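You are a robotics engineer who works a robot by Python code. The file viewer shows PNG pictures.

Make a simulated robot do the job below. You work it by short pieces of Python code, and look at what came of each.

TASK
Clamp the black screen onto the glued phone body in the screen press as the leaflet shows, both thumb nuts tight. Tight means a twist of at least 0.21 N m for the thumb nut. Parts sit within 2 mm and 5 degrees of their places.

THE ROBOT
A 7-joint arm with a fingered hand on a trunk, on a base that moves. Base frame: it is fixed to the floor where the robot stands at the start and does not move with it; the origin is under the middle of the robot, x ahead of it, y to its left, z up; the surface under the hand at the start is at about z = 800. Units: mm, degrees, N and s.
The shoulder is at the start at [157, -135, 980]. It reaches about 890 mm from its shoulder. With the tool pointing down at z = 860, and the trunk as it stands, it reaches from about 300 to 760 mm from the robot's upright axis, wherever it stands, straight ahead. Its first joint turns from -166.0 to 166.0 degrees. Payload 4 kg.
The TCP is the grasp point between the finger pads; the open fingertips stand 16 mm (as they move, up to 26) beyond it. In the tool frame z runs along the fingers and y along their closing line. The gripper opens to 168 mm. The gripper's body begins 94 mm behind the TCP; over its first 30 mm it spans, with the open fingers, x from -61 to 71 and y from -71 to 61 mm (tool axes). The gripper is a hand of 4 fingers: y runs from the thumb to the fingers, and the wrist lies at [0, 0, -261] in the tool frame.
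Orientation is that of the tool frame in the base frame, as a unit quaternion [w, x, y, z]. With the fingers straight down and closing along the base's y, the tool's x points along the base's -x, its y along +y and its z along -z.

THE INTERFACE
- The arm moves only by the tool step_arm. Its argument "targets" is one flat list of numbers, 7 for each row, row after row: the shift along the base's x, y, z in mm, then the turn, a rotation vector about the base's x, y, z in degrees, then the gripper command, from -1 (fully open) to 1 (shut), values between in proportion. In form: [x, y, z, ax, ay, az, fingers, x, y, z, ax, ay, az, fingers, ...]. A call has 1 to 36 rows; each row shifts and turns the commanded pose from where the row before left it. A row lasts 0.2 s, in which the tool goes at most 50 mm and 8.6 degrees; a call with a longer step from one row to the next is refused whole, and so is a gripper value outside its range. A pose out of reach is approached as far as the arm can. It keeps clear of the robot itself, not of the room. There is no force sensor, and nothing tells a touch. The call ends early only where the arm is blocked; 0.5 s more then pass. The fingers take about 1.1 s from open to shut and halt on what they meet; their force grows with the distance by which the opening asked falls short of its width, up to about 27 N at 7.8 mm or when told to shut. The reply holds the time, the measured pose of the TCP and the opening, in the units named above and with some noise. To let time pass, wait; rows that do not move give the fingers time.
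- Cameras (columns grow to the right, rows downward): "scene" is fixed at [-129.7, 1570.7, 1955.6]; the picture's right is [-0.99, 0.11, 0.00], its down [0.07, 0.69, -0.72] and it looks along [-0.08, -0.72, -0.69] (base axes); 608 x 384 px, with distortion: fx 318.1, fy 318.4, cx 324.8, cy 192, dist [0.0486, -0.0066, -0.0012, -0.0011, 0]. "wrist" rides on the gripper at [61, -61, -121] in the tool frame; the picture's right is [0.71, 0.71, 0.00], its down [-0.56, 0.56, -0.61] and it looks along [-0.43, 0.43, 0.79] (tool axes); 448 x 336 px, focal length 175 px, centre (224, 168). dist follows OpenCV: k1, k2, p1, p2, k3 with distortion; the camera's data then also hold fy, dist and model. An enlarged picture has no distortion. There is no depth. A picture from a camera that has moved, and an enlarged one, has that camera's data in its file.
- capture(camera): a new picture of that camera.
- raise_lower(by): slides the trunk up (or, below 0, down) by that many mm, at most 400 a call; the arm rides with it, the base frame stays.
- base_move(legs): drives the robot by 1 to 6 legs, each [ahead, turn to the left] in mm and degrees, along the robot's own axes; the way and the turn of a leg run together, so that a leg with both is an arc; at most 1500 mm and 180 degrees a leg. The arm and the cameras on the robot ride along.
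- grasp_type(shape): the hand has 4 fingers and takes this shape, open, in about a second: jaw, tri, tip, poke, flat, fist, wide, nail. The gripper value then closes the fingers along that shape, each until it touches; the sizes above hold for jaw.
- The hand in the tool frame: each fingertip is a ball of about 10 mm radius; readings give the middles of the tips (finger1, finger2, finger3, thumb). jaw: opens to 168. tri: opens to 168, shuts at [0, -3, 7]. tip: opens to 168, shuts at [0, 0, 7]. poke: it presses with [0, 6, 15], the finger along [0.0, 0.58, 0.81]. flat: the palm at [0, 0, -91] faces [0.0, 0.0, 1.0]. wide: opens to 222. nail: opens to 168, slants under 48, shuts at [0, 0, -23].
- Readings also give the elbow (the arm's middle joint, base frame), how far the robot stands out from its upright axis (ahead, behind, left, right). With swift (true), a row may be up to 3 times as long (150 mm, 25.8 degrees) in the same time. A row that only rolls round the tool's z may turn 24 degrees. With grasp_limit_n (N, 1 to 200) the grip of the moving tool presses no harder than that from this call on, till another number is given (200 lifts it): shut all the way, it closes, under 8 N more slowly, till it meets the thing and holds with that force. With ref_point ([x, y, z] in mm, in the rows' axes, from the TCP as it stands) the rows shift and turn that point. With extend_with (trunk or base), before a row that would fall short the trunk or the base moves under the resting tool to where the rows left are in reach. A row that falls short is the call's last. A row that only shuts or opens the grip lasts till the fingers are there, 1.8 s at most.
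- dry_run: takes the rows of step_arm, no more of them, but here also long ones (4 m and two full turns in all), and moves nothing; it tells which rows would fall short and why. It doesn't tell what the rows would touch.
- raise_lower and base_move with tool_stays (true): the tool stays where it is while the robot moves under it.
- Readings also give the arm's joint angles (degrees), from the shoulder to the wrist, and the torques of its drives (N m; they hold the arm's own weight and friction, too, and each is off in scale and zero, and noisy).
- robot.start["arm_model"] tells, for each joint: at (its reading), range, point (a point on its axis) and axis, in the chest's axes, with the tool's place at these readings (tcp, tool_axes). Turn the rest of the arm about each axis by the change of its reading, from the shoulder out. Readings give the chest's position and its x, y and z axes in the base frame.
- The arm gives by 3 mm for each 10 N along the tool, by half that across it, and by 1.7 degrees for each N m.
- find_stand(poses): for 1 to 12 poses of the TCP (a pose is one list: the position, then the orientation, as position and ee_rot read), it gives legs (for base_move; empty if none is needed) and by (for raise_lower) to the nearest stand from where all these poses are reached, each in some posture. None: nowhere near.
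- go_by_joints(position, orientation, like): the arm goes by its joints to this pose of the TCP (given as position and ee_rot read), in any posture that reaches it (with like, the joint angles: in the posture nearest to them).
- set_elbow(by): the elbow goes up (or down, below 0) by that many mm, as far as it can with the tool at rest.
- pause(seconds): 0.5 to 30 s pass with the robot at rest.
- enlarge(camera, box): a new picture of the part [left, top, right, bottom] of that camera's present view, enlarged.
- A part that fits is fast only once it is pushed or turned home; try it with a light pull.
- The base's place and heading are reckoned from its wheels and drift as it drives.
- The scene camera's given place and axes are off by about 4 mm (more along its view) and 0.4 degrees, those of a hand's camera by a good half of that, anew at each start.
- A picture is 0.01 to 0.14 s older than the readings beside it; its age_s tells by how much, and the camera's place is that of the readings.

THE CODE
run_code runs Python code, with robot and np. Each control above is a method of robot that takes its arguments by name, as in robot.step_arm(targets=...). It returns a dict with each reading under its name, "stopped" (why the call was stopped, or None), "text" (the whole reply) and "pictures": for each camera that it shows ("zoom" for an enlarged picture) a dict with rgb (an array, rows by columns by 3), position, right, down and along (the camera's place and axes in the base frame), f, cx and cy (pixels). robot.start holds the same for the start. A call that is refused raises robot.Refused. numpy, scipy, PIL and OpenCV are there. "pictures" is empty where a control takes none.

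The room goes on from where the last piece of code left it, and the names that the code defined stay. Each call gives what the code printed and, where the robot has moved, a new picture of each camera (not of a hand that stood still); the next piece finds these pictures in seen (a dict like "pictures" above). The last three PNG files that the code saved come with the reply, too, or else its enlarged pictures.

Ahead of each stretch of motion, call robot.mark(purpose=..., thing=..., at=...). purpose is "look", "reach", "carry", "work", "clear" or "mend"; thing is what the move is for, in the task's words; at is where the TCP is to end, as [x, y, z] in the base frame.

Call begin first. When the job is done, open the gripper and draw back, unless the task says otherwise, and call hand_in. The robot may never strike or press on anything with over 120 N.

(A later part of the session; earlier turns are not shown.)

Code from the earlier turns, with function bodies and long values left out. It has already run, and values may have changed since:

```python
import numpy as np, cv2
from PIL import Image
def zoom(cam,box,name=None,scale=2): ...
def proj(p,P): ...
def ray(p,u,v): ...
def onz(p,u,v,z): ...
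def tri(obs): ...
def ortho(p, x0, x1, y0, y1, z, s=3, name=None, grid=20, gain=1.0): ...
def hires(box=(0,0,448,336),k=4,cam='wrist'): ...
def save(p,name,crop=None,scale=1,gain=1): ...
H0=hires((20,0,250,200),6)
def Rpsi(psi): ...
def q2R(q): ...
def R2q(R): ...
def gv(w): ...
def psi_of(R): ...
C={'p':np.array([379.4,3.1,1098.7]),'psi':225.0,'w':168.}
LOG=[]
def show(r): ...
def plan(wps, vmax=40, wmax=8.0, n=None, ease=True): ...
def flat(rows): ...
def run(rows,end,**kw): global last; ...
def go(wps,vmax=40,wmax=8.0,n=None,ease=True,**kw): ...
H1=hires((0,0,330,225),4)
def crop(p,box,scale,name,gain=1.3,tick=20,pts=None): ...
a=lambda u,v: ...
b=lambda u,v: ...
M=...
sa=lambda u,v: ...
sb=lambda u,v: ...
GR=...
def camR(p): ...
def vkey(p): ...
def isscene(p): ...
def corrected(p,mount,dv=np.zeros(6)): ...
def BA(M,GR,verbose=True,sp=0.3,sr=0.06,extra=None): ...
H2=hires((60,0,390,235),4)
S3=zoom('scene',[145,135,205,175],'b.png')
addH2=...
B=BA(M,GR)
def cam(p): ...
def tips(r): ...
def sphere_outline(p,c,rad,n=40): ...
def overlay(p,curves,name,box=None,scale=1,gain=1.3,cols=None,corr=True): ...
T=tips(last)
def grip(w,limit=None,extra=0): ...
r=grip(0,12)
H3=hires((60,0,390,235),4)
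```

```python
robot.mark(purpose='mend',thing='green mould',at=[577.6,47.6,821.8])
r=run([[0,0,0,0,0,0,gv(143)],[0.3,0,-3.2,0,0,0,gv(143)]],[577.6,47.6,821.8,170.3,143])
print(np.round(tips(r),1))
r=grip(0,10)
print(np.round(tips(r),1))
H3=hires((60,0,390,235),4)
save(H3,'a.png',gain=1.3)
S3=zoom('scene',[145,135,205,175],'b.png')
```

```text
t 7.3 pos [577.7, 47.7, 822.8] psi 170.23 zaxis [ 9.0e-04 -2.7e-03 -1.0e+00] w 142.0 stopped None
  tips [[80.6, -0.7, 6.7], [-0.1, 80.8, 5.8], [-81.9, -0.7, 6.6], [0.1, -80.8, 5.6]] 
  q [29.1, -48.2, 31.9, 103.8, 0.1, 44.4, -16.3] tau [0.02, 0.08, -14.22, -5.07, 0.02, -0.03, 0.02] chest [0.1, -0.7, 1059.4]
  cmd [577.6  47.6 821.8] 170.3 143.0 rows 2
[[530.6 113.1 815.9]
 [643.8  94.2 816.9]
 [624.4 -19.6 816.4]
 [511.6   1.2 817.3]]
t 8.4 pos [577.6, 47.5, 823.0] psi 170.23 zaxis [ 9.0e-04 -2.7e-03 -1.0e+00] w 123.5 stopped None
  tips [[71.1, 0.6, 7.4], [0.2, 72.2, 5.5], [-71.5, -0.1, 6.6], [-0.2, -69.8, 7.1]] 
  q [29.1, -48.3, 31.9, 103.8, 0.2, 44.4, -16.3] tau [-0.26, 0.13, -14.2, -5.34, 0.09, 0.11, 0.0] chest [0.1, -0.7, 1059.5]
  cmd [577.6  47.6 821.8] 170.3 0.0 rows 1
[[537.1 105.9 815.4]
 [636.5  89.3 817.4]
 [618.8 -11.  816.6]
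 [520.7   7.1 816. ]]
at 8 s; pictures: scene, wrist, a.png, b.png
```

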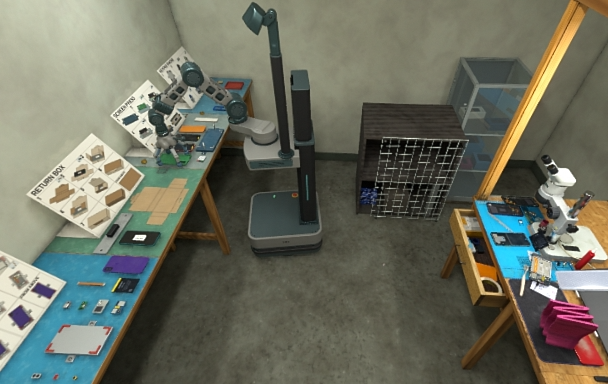

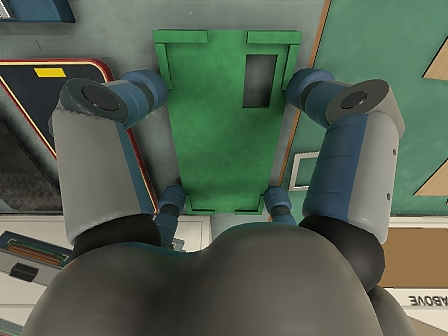

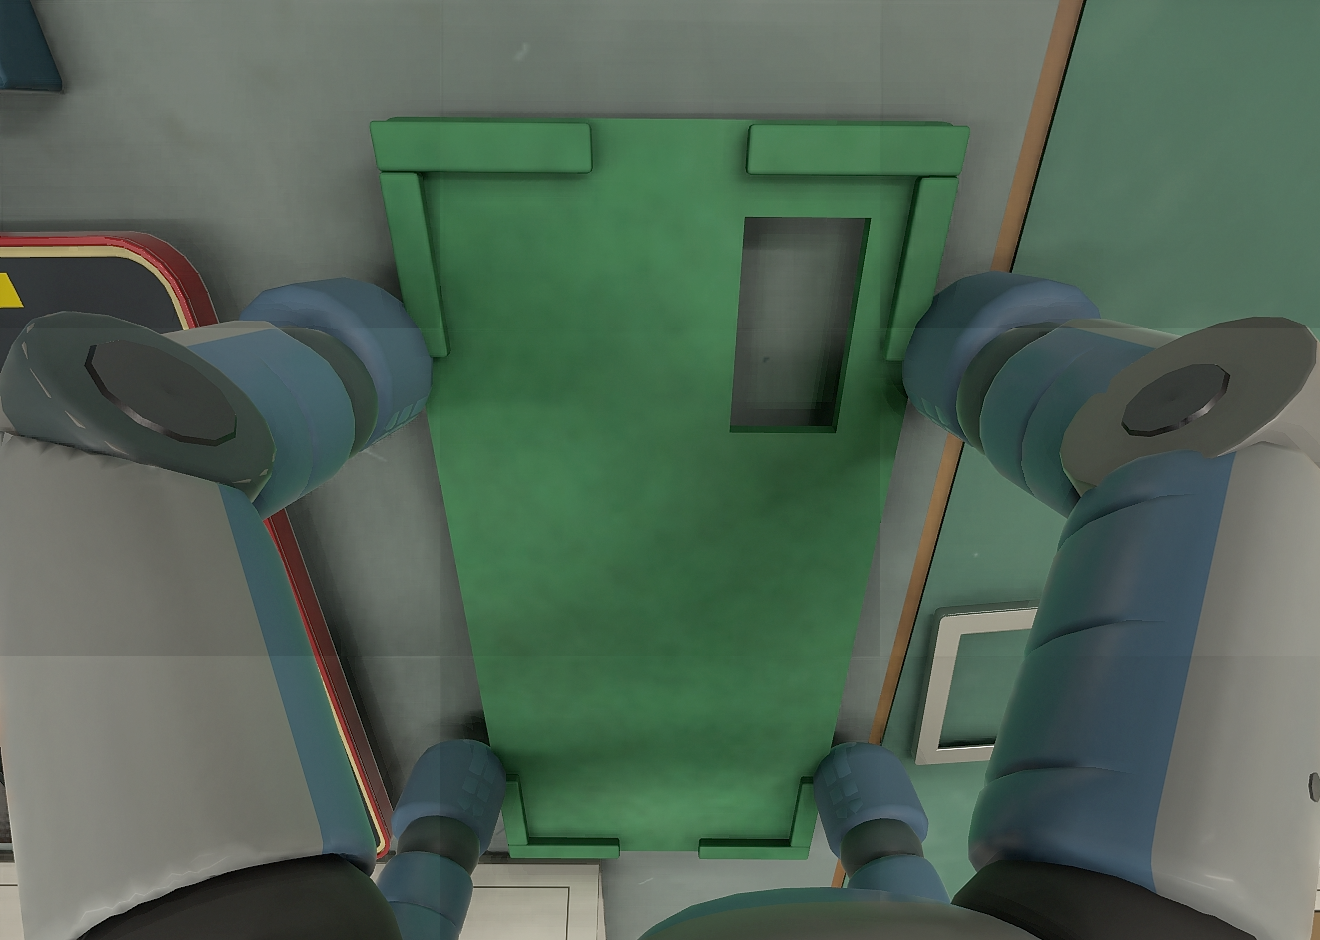

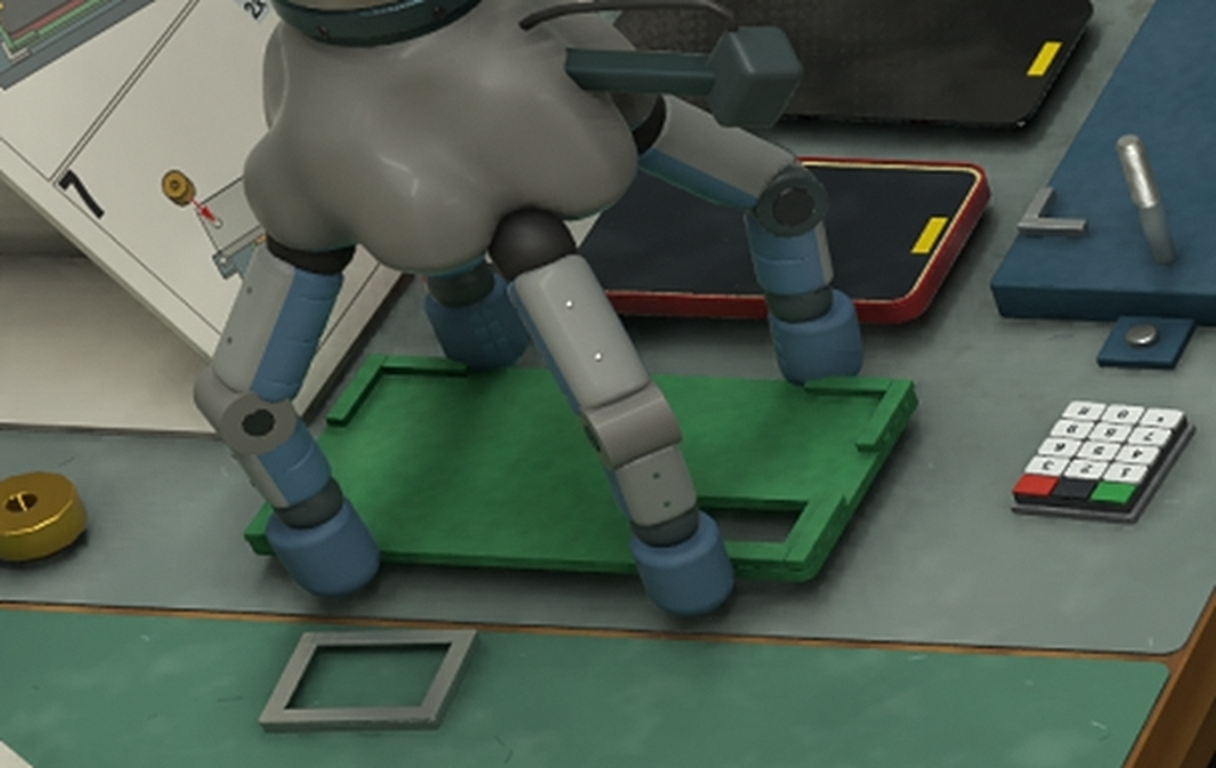

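```python
for nm,o in {'studR':(sb(583,251),858.3),'studRb':(sb(612,371),812.7),'studL':(sb(362,623),858.3),'studLb':(sb(401,751),812.7),'brRn':(sb(757,384),817.5),'brRf':(sb(455,373),817.5),'brLf':(sb(246,714),817.5),'brLn':(sb(578,724),817.5)}.items():
    print(nm,np.round(onz(cam(o[0][0]),o[0][1],o[0][2],o[1]),1))
for nm,(u,v) in {'Lf_out':(800+350/2.5,300+647/2.5),'Ln_out':(800+884/2.5,300+196/2.5),'Rf_a':(547,80),'Rf_b':(554,73),'Rf_c':(497,19)}.items():
    print(nm,np.round(onz(cam(H0),u,v,817.5),1))
robot.mark(purpose='carry',thing='green mould',at=[407,-136,828])
r=go([((576.5,47.6,846),170.3,0)],vmax=10)
H4=hires((60,0,390,235),4)
save(H4,'a.png',gain=1.3)
```

```text
studR [ 388.9 -229.8  858.3]
studRb [ 391.4 -233.7  812.7]
studL [423.3 -37.9 858.3]
studLb [424.3 -38.7 812.7]
brRn [ 343.5 -214.1  817.5]
brRf [ 437.5 -229.9  817.5]
brLf [469.8 -54.9 817.5]
brLn [372.9 -40.  817.5]
Lf_out [470.  -53.9 817.5]
Ln_out [373.1 -37.8 817.5]
Rf_a [ 442.5 -211.2  817.5]
Rf_b [ 439.6 -210.5  817.5]
Rf_c [ 439.8 -226.6  817.5]
t 9.7 pos [576.4, 47.3, 845.3] psi 170.23 zaxis [ 9.0e-04 -2.7e-03 -1.0e+00] w 77.9 stopped None
  tips [[47.2, 0.4, 6.0], [-0.1, 44.6, 5.2], [-44.8, 0.2, 5.8], [-0.1, -50.1, 6.1]] 
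  q [29.0, -48.1, 28.6, 103.7, 0.1, 47.8, -16.3] tau [-0.49, 0.31, -13.93, -5.82, -0.01, 0.08, 0.01] chest [0.3, -0.6, 1059.4]
  cmd [576.5  47.6 846. ] 170.3 0.0 rows 4
at 12 s; pictures: scene, wrist, a.png
```

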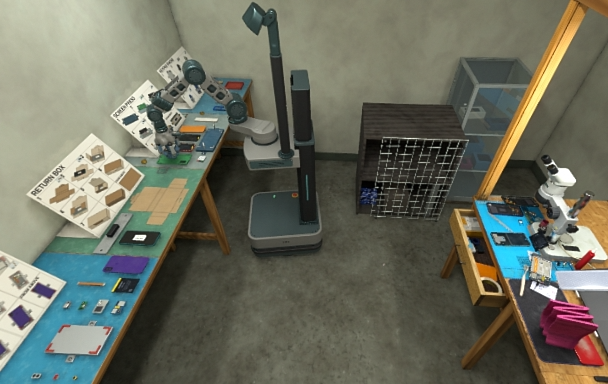

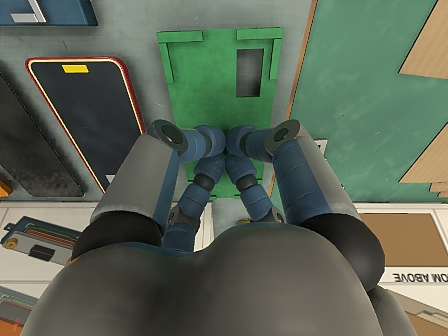

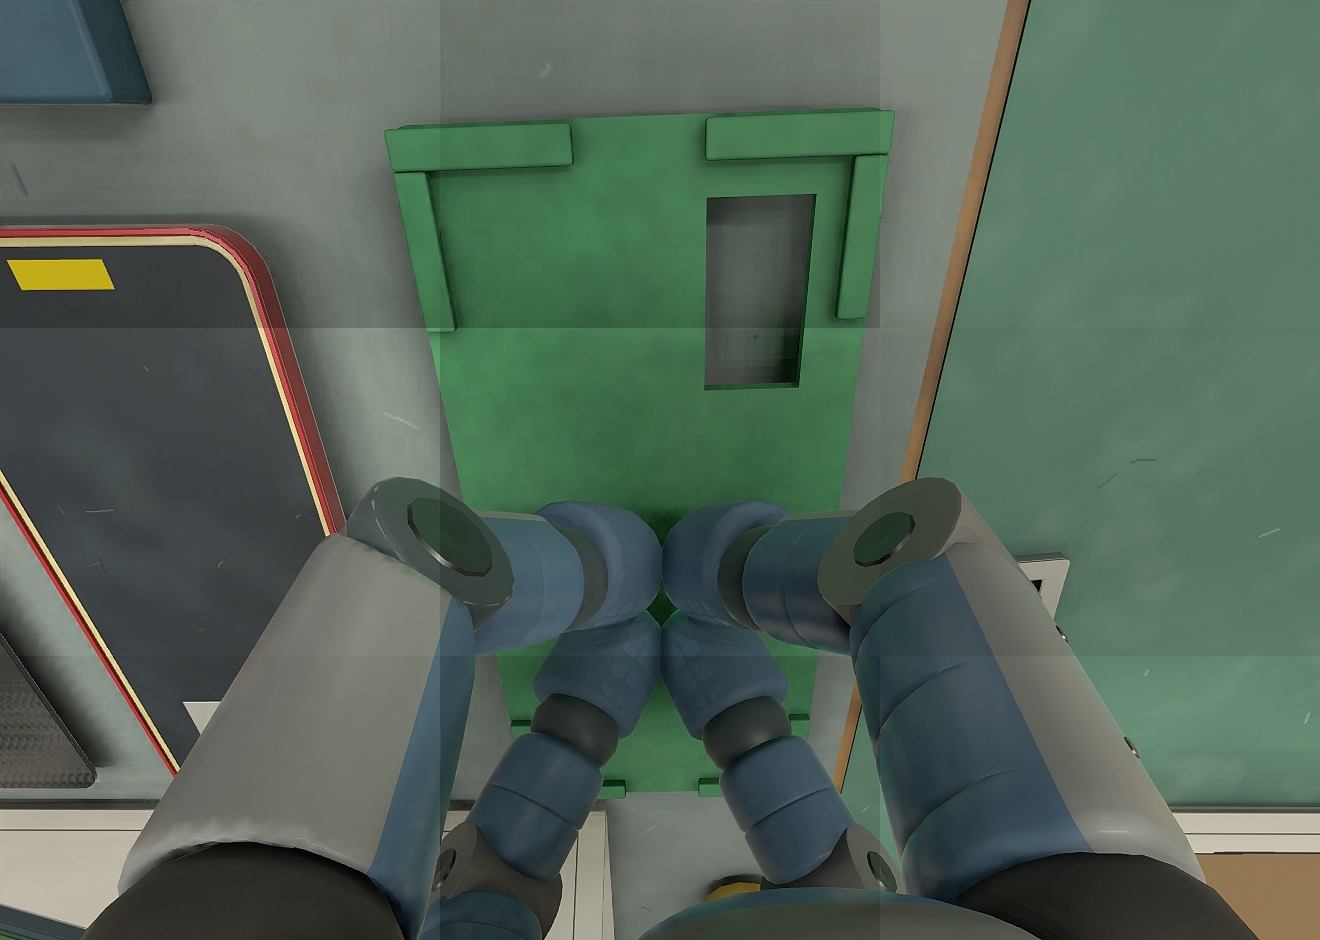

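```python
q=cam(H4)
for k,(u,v),z in [('w_nr',(385,130),816.5),('w_nl',(894,111),816.5),('win_ni',(707,198),813.6),('win_no',(816,194),813.6),('win_fo',(799,387),813.6),('win_fi',(704,390),813.6),('t1',(401,421),800.4),('t2',(756,337),800.4),('t10',(545,69),800.4),('t6',(649,829),800.4)]:
    print(k,np.round(onz(q,u,v,z),1),np.round(B['X'][k],1))
print(np.round(onz(q,625,798,816.5),1),np.round(onz(q,699,797,816.5),1))
T=tips(LOG[-2][1])
overlay(H3,[sphere_outline(cam(H3),c,10) for c in T],'b.png')
overlay(S3,[sphere_outline(cam(S3),c,10) for c in T],'a.png',box=(90,100,500,340),scale=3)
p=zoom('scene',[145,140,205,175],'c.png')
```

```text
w_nr [487.6  15.6 816.5] [488.1  19.6 816.5]
w_nl [499.3 100.8 816.5] [502.6 104.4 816.5]
win_ni [506.4  68.6 813.6] [508.6  71.8 813.6]
win_no [509.   88.1 813.6] [511.9  91.3 813.6]
win_fo [542.4  83.7 813.6] [545.2  85.8 813.6]
win_fi [539.7  63.9 813.6] [542.   66.2 813.6]
t1 [538.8  -7.2 800.4] [538.2  -7.7 800.4]
t2 [534.3  76.7 800.4] [533.7  76.2 800.4]
t10 [483.3  42.7 800.4] [482.9  42.1 800.4]
t6 [693.6  25.2 800.4] [693.9  24.3 800.4]
[658.4  23.8 816.5] [661.7  46.9 816.5]
at 12 s; pictures: b.png, a.png, c.png
```

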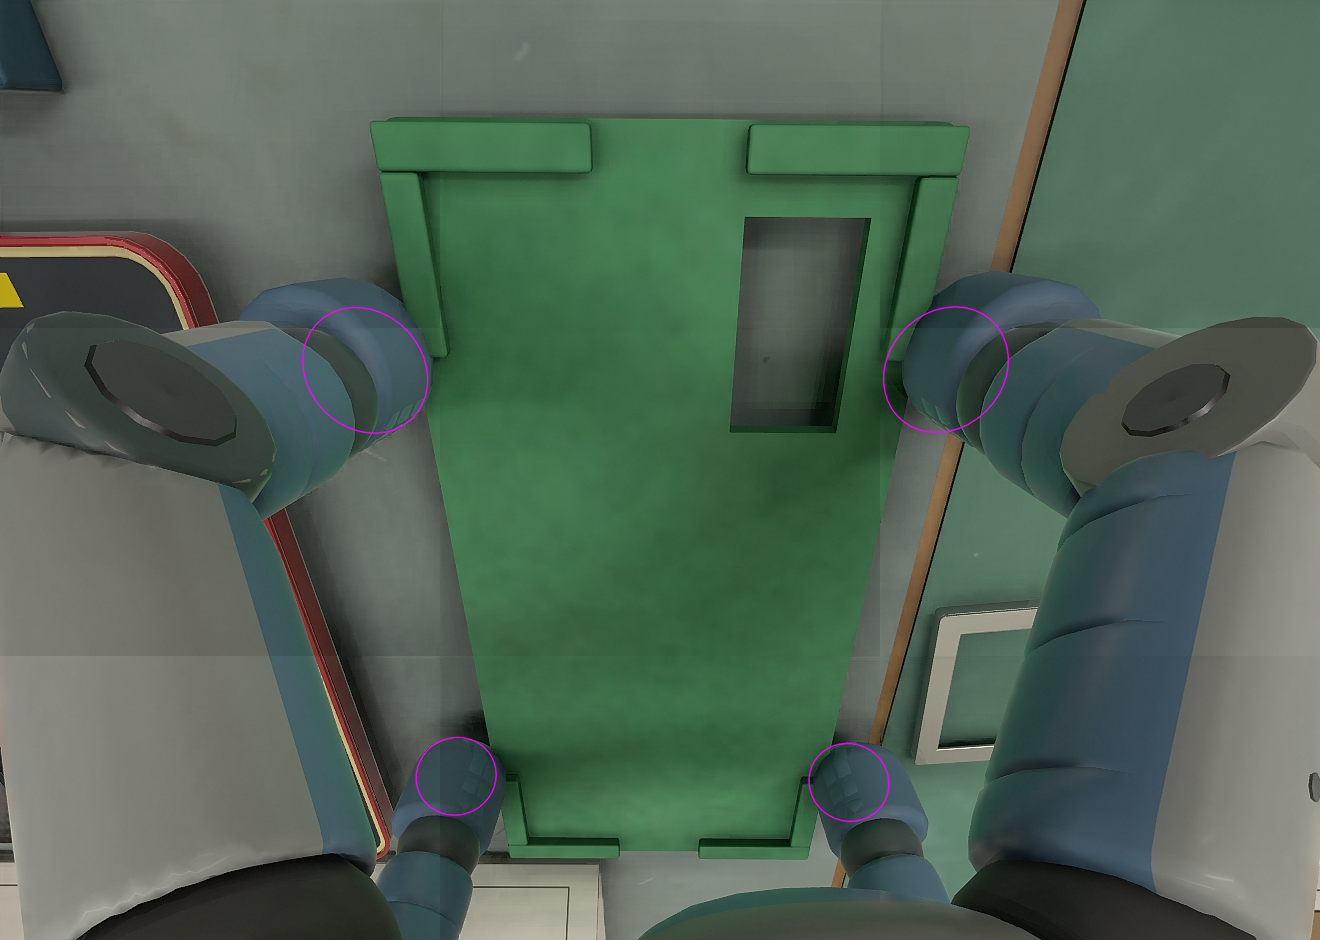

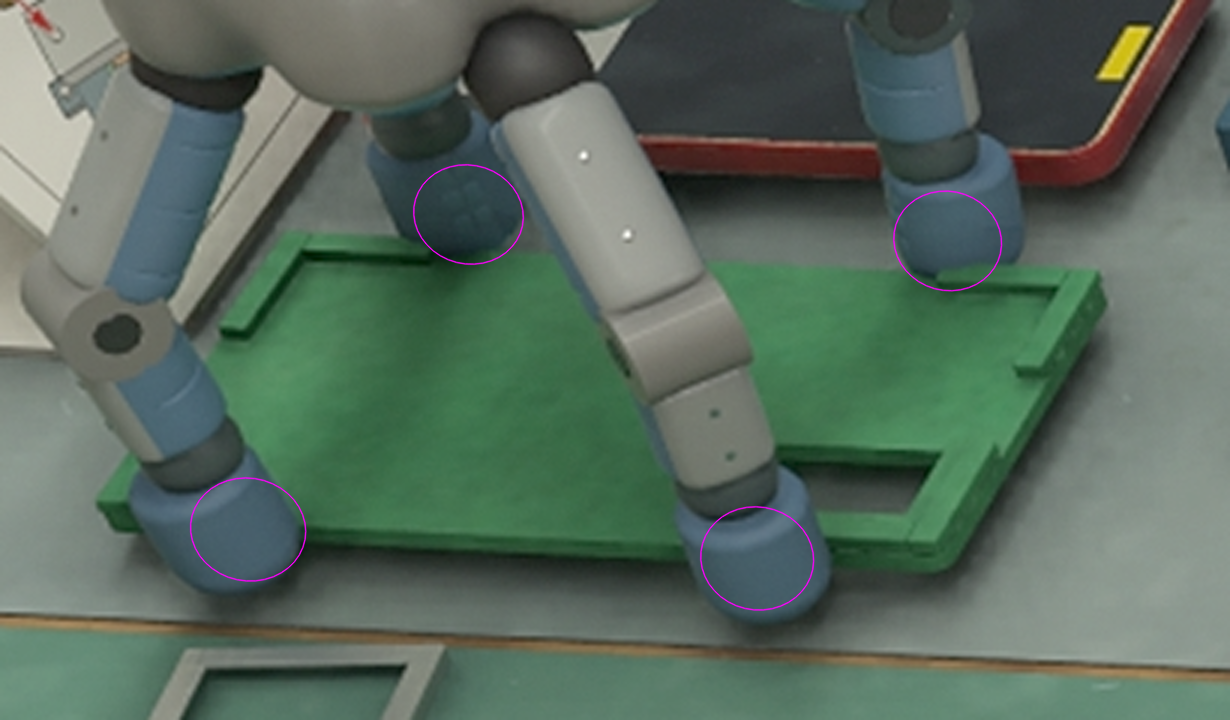

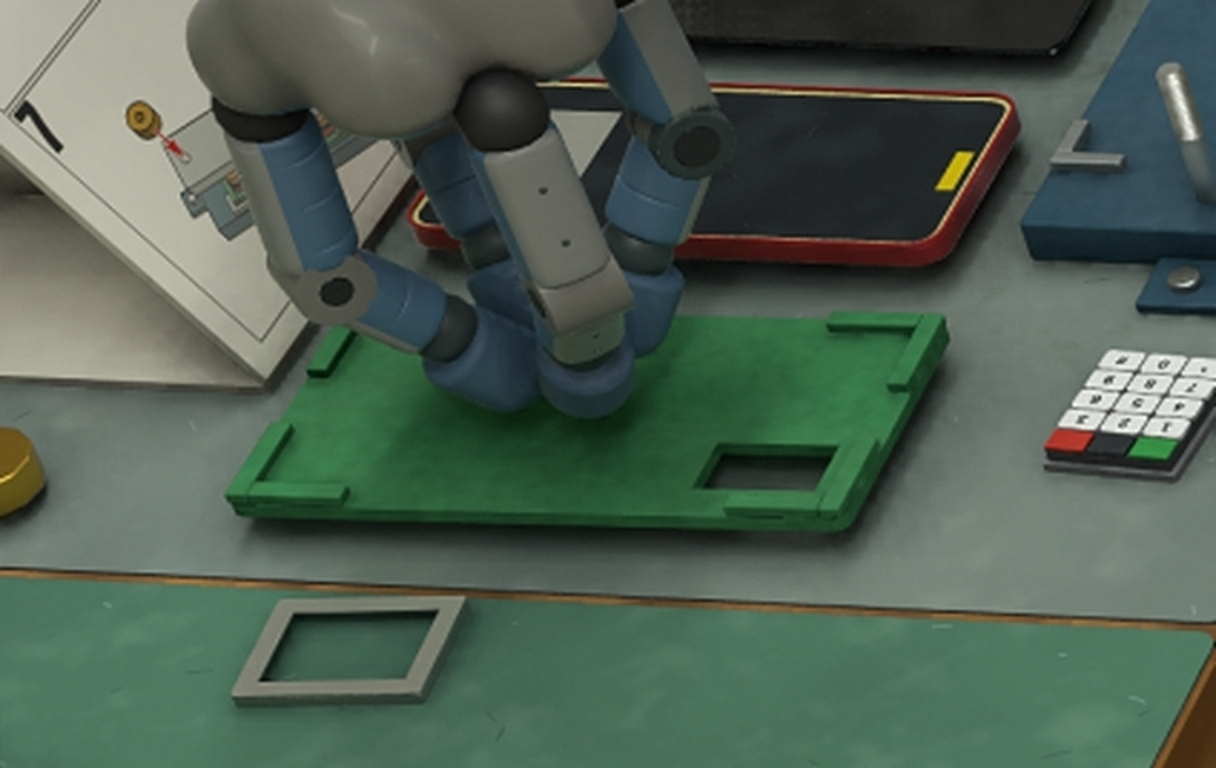

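```python
robot.mark(purpose='mend',thing='green mould',at=[576.3,46.3,818.3])
rows=[[0,0,0,0,0,0,gv(147)]]
rows+=[[-0.1,-0.6,-8,0,0,1.0,gv(147)],[-0.1,-0.7,-10,0,0,0.9,gv(147)],[0,0,-6.5,0,0,0,gv(147)],[0,0,-3.2,0,0,0,gv(147)]]
r=run(rows,[576.3,46.3,818.3,172.2,147])
print(np.round(tips(r),1))
H5=hires((60,0,390,235),4)
save(H5,'a.png',gain=1.3)
S5=zoom('scene',[145,140,205,175],'b.png')
```

```text
t 14.3 pos [577.2, 46.5, 819.8] psi 172.02 zaxis [-2.7e-03 -9.0e-04 -1.0e+00] w 146.7 stopped None
  tips [[83.1, -0.7, 7.1], [-0.2, 83.3, 7.3], [-83.0, -0.9, 7.7], [0.0, -82.6, 7.1]] 
  q [29.1, -48.0, 32.2, 104.2, 0.1, 43.7, -18.3] tau [-0.05, 0.06, -14.83, -5.01, 0.02, -0.04, 0.06] chest [0.3, -0.7, 1059.4]
  cmd [576.3  46.3 818.3] 172.2 147.0 rows 5
[[526.6 112.4 812.8]
 [643.8  96.5 812.3]
 [626.4 -20.3 812. ]
 [511.2  -3.2 812.9]]
at 14 s; pictures: scene, wrist, a.png, b.png
```

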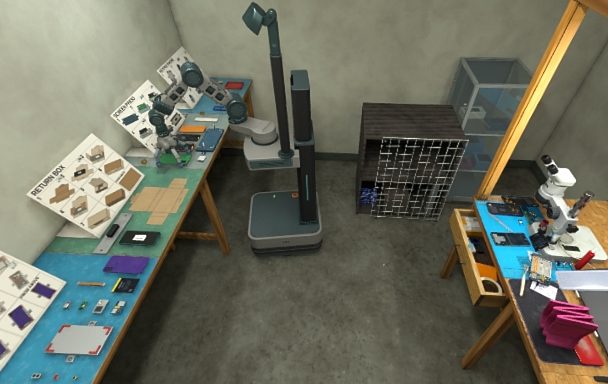

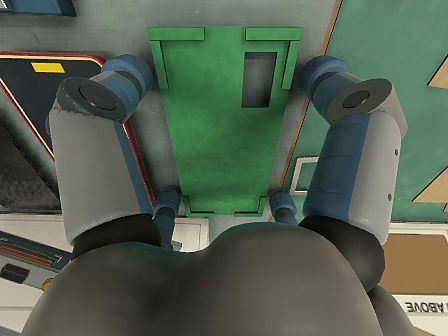

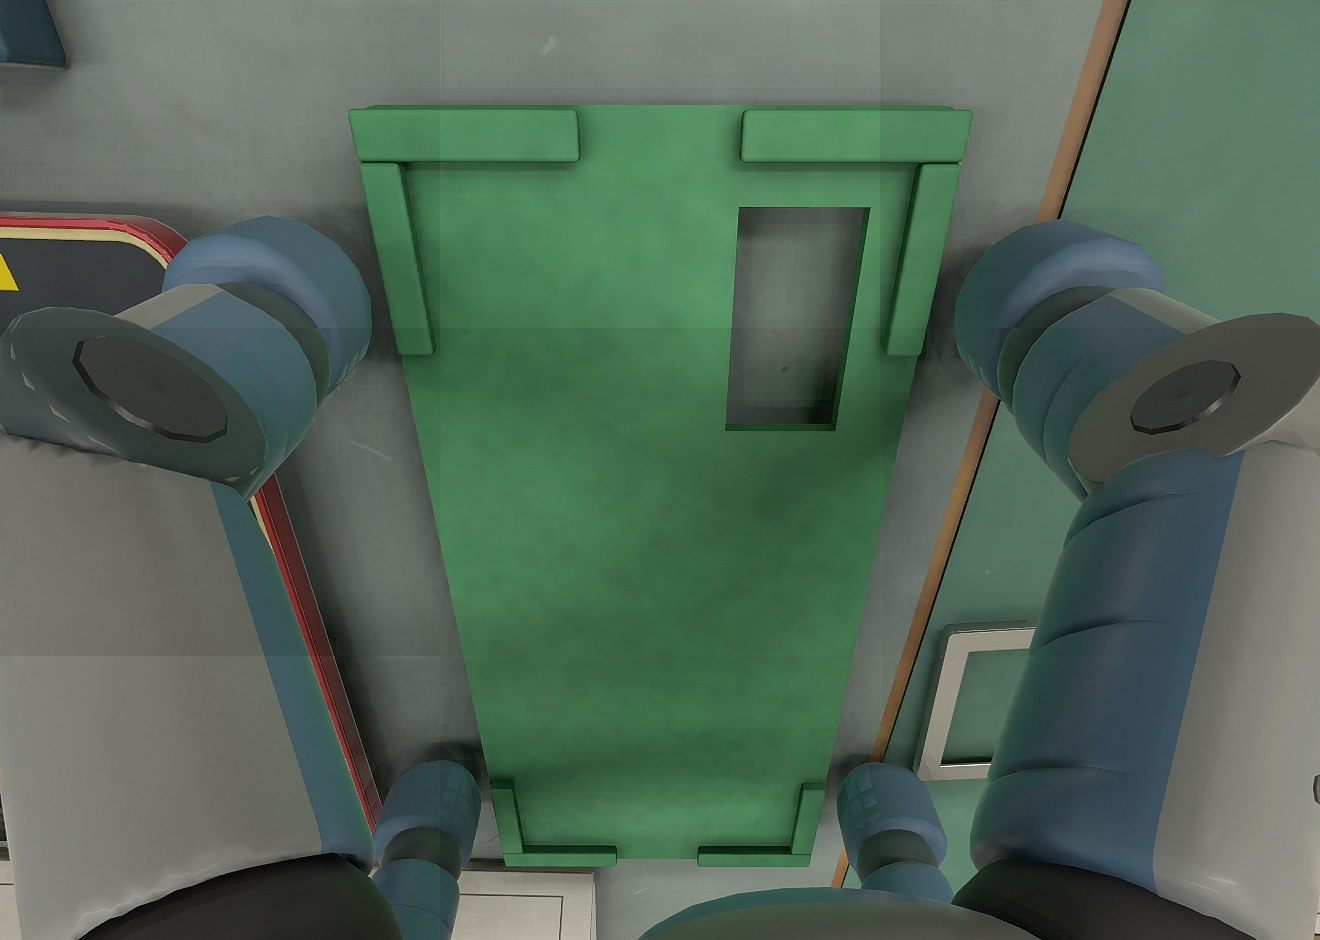

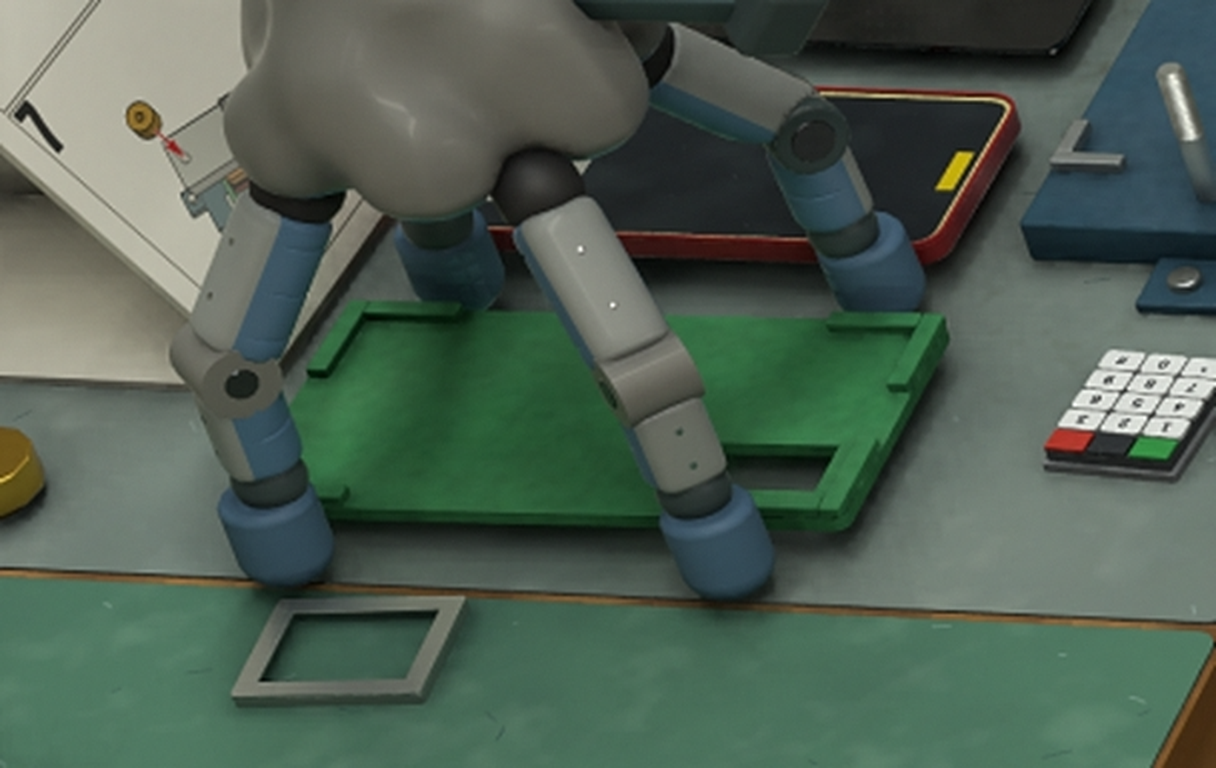

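```python
robot.mark(purpose='reach',thing='green mould',at=[576.3,46.3,817])
r=run([[0,0,-1.4,0,0,0,gv(142)],[0,0,0,0,0,0,1]],[576.3,46.3,816.9,172.2,0],grasp_limit_n=12)
print(np.round(tips(r),1))
H6=hires((60,0,390,235),4)
save(H6,'a.png',gain=1.3)
```

```text
t 15.6 pos [577.3, 47.0, 817.6] psi 172.02 zaxis [-9.0e-04 -1.8e-03 -1.0e+00] w 131.1 stopped None
  tips [[72.7, -0.1, 6.8], [0.0, 72.2, 6.8], [-74.0, -0.6, 7.4], [0.2, -74.1, 7.2]] 
  q [29.1, -48.0, 32.5, 104.3, 0.1, 43.3, -18.3] tau [-0.31, 0.3, -14.77, -5.38, 0.08, 0.17, 0.0] chest [0.2, -0.6, 1059.4]
  cmd [576.3  46.3 816.9] 172.2 0.0 rows 2
[[533.4 105.  810.7]
 [634.9  90.5 810.7]
 [621.4 -12.5 810.3]
 [518.    2.5 810.5]]
at 16 s; pictures: scene, wrist, a.png
```

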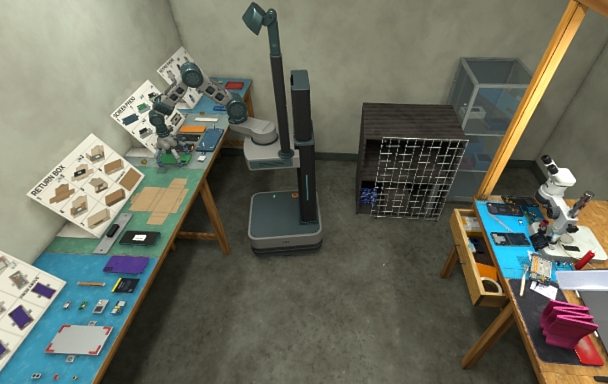

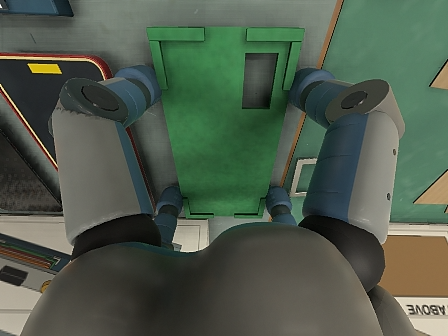

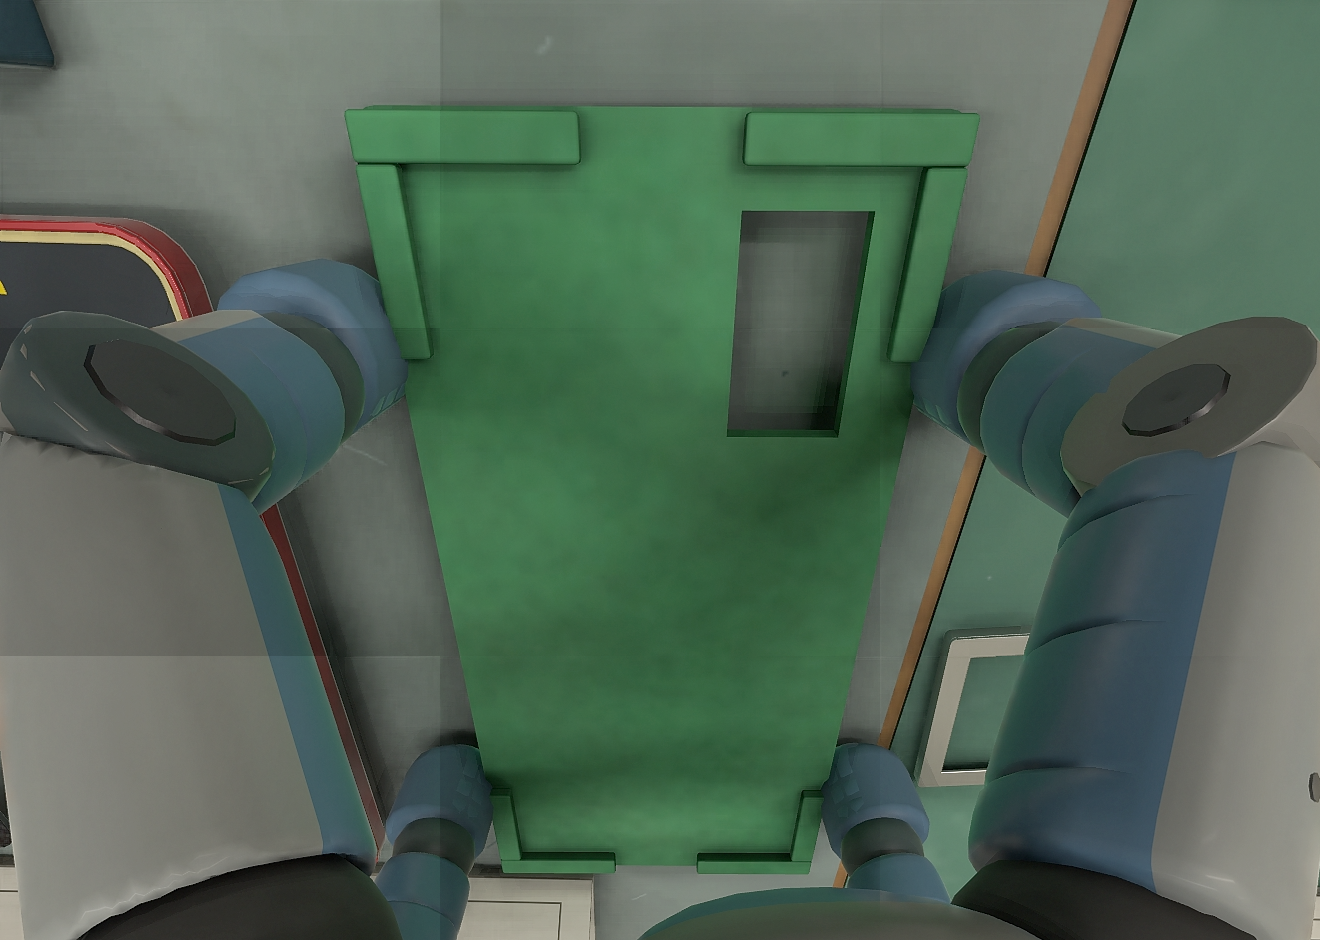

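```python
robot.mark(purpose='carry',thing='green mould',at=[407,-136,828])
r=go([((575.8,46.3,829),172.2,0)],vmax=6)
H7=hires((60,0,390,235),4)
save(H7,'a.png',gain=1.3)
S7=zoom('scene',[145,135,205,175],'b.png')
```

```text
t 16.7 pos [575.7, 45.4, 828.0] psi 172.02 zaxis [-9.0e-04 -1.8e-03 -1.0e+00] w 126.6 stopped None
  tips [[71.9, 0.1, 6.8], [-0.2, 71.3, 7.0], [-71.8, 0.3, 7.0], [-0.4, -72.4, 6.9]] 
  q [29.1, -48.0, 30.6, 104.4, 0.1, 45.1, -18.3] tau [0.12, 0.18, -14.97, -5.28, 0.02, 0.14, 0.0] chest [0.3, -0.6, 1059.4]
  cmd [575.8  46.3 829. ] 172.2 0.0 rows 4
at 17 s; pictures: scene, wrist, a.png, b.png
```

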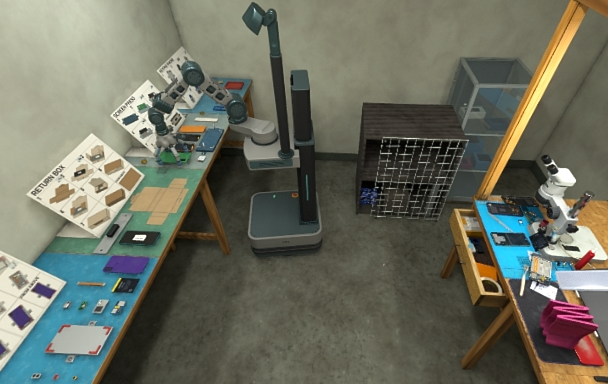

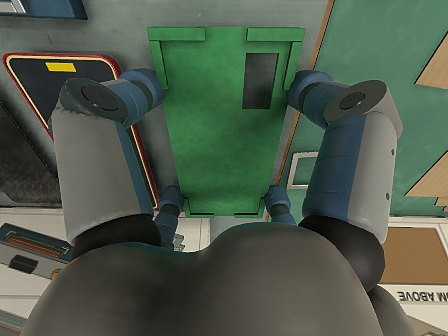

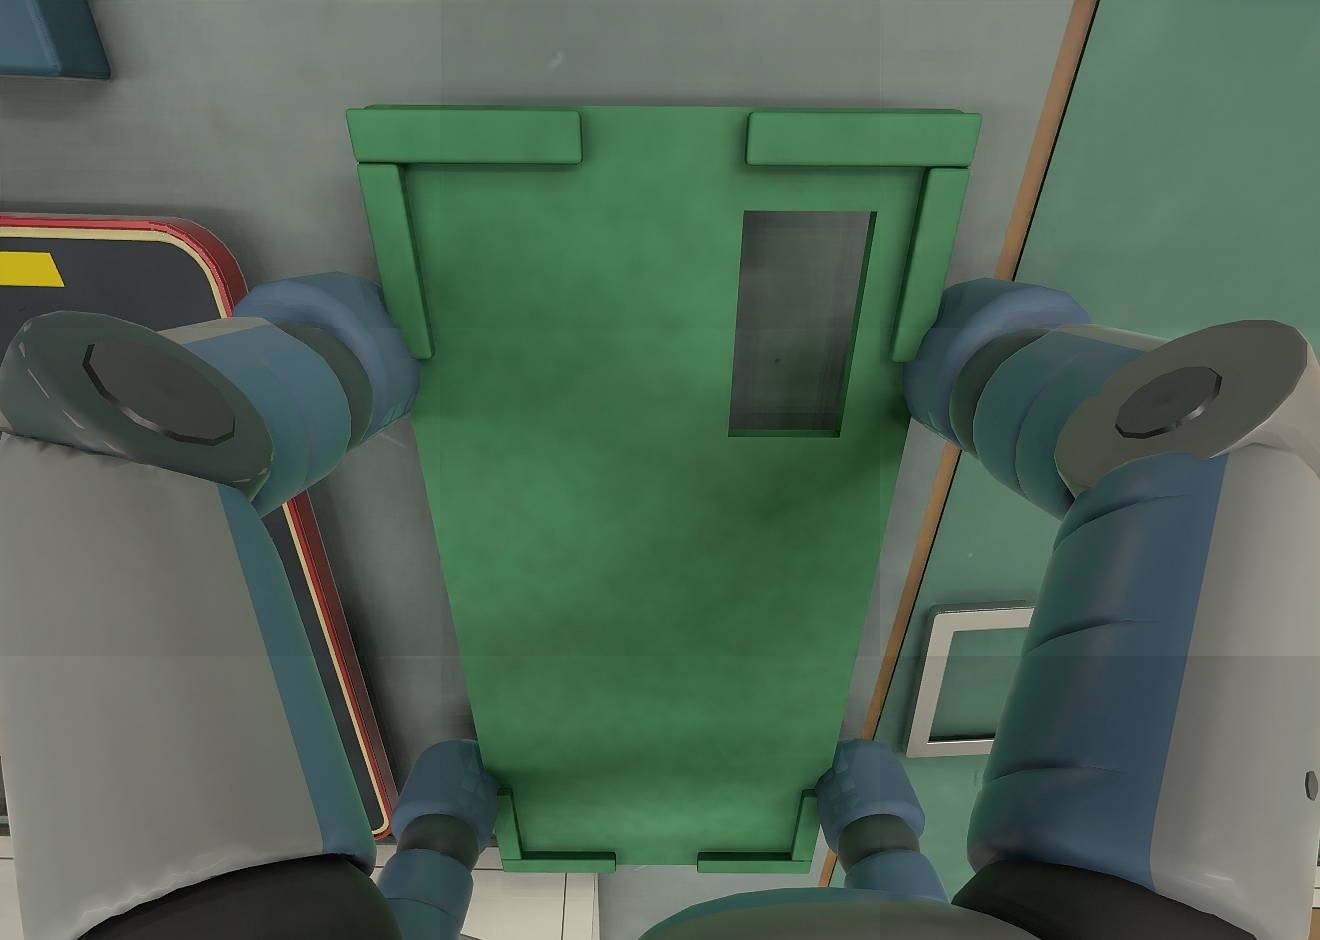

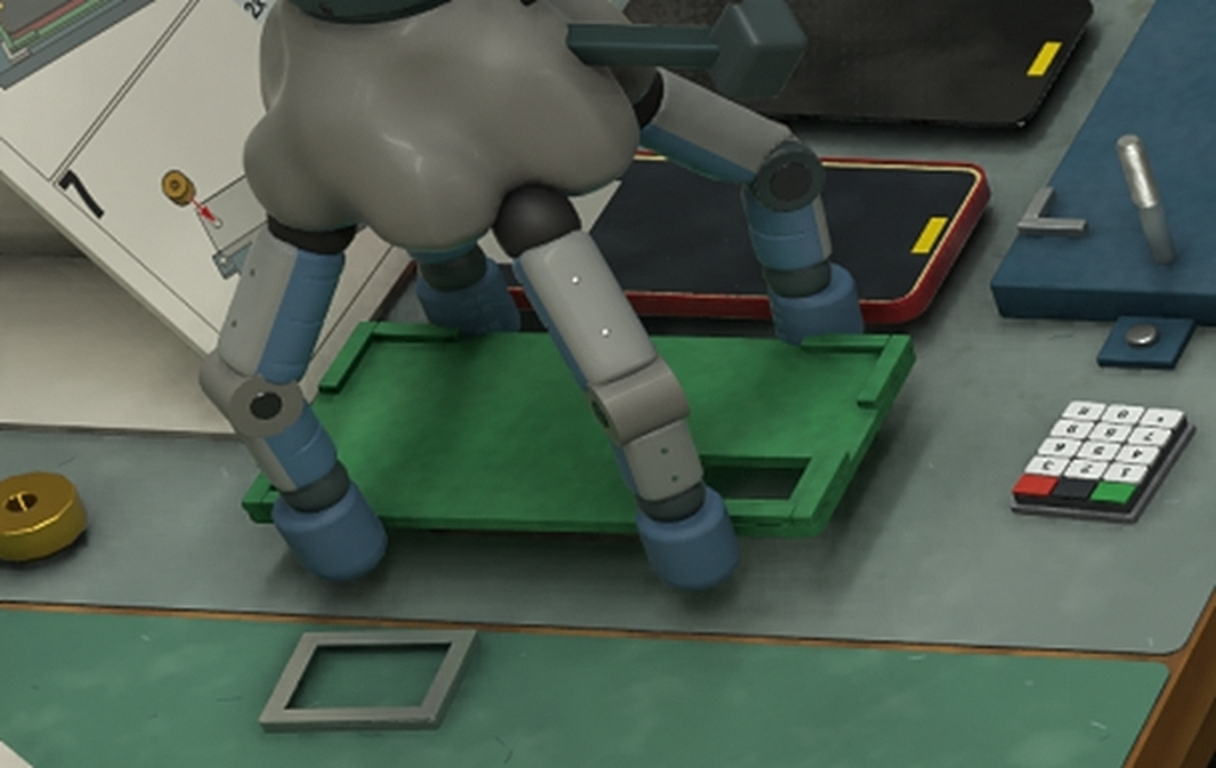

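```python
rows,end=plan([((563,36,868),166,0),((492,-45,888),125,0),((406.5,-134,880),80.3,0)],vmax=35,wmax=7.5)
print(robot.dry_run(targets=flat(rows))['text'])
r=run(rows,end)
H8=hires((60,0,390,235),4)
save(H8,'a.png',gain=1.3)
S8=zoom('scene',[175,110,235,160],'b.png')
```

```text
every row is in reach
fingertips at the last pose, as now bent (base frame): [[465.0, -93.0, 873.0], [448.0, -192.0, 873.0], [348.0, -176.0, 873.0], [365.0, -75.0, 873.0]]
t 19.9 pos [405.7, -133.3, 880.7] psi 80.28 zaxis [ 0.  0. -1.] w 126.2 stopped None
  tips [[71.9, 0.1, 6.8], [-0.2, 71.3, 7.0], [-71.8, 0.3, 7.0], [-0.4, -72.4, 6.9]] 
  q [50.1, -48.4, -4.3, 140.8, -0.1, 43.6, 53.2] tau [0.15, 0.19, -6.88, -5.37, 0.04, -0.09, -0.04] chest [0.1, -0.9, 1059.0]
  cmd [ 406.5 -134.   880. ] 80.3 0.0 rows 14
at 20 s; pictures: scene, wrist, a.png, b.png
```

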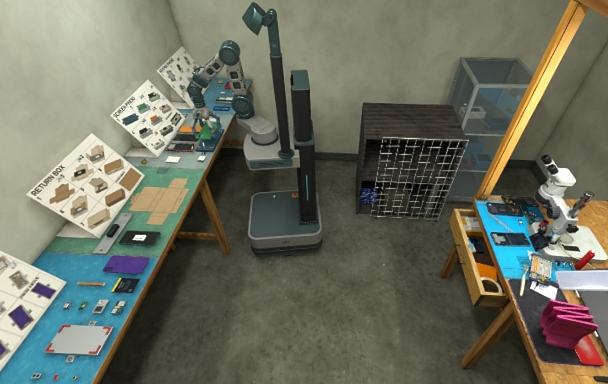

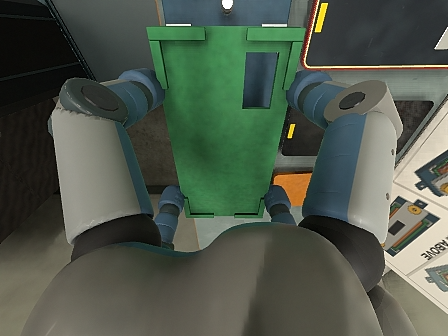

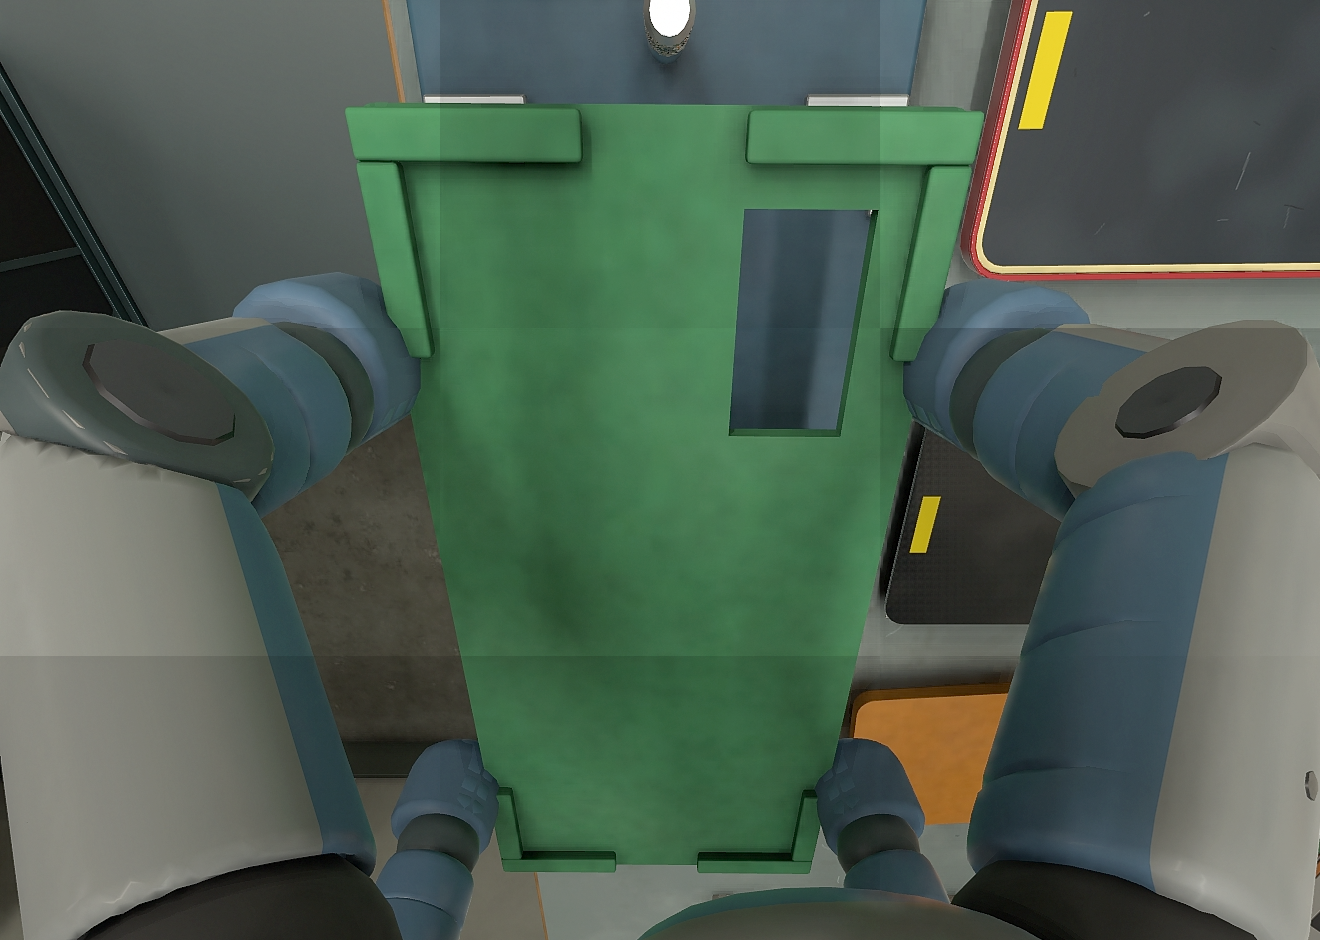

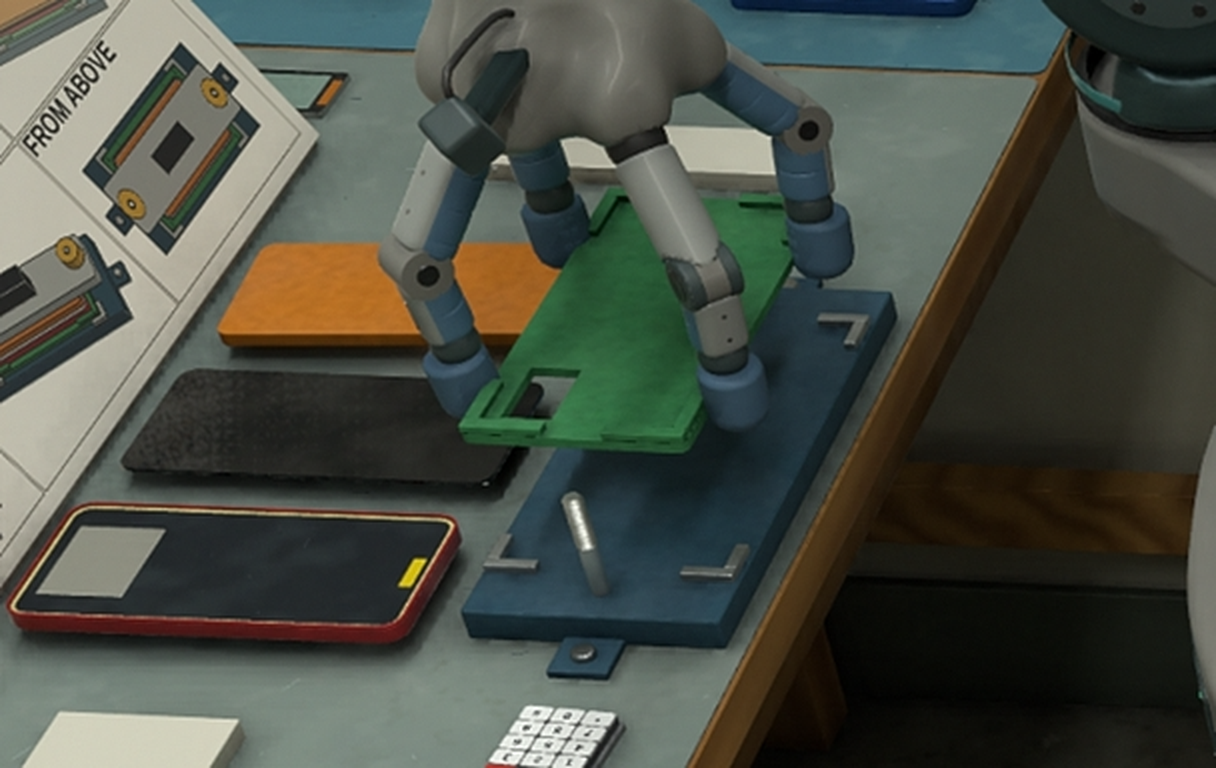

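```python
H8b=hires((135,0,345,54),6)
crop(H8b,(0,0,630,324),2,'a.png')
crop(H8b,(630,0,1260,324),2,'b.png')
crop(H1,(0,0,660,400),2,'c.png')
```

```text
at 20 s; pictures: a.png, b.png, c.png
```

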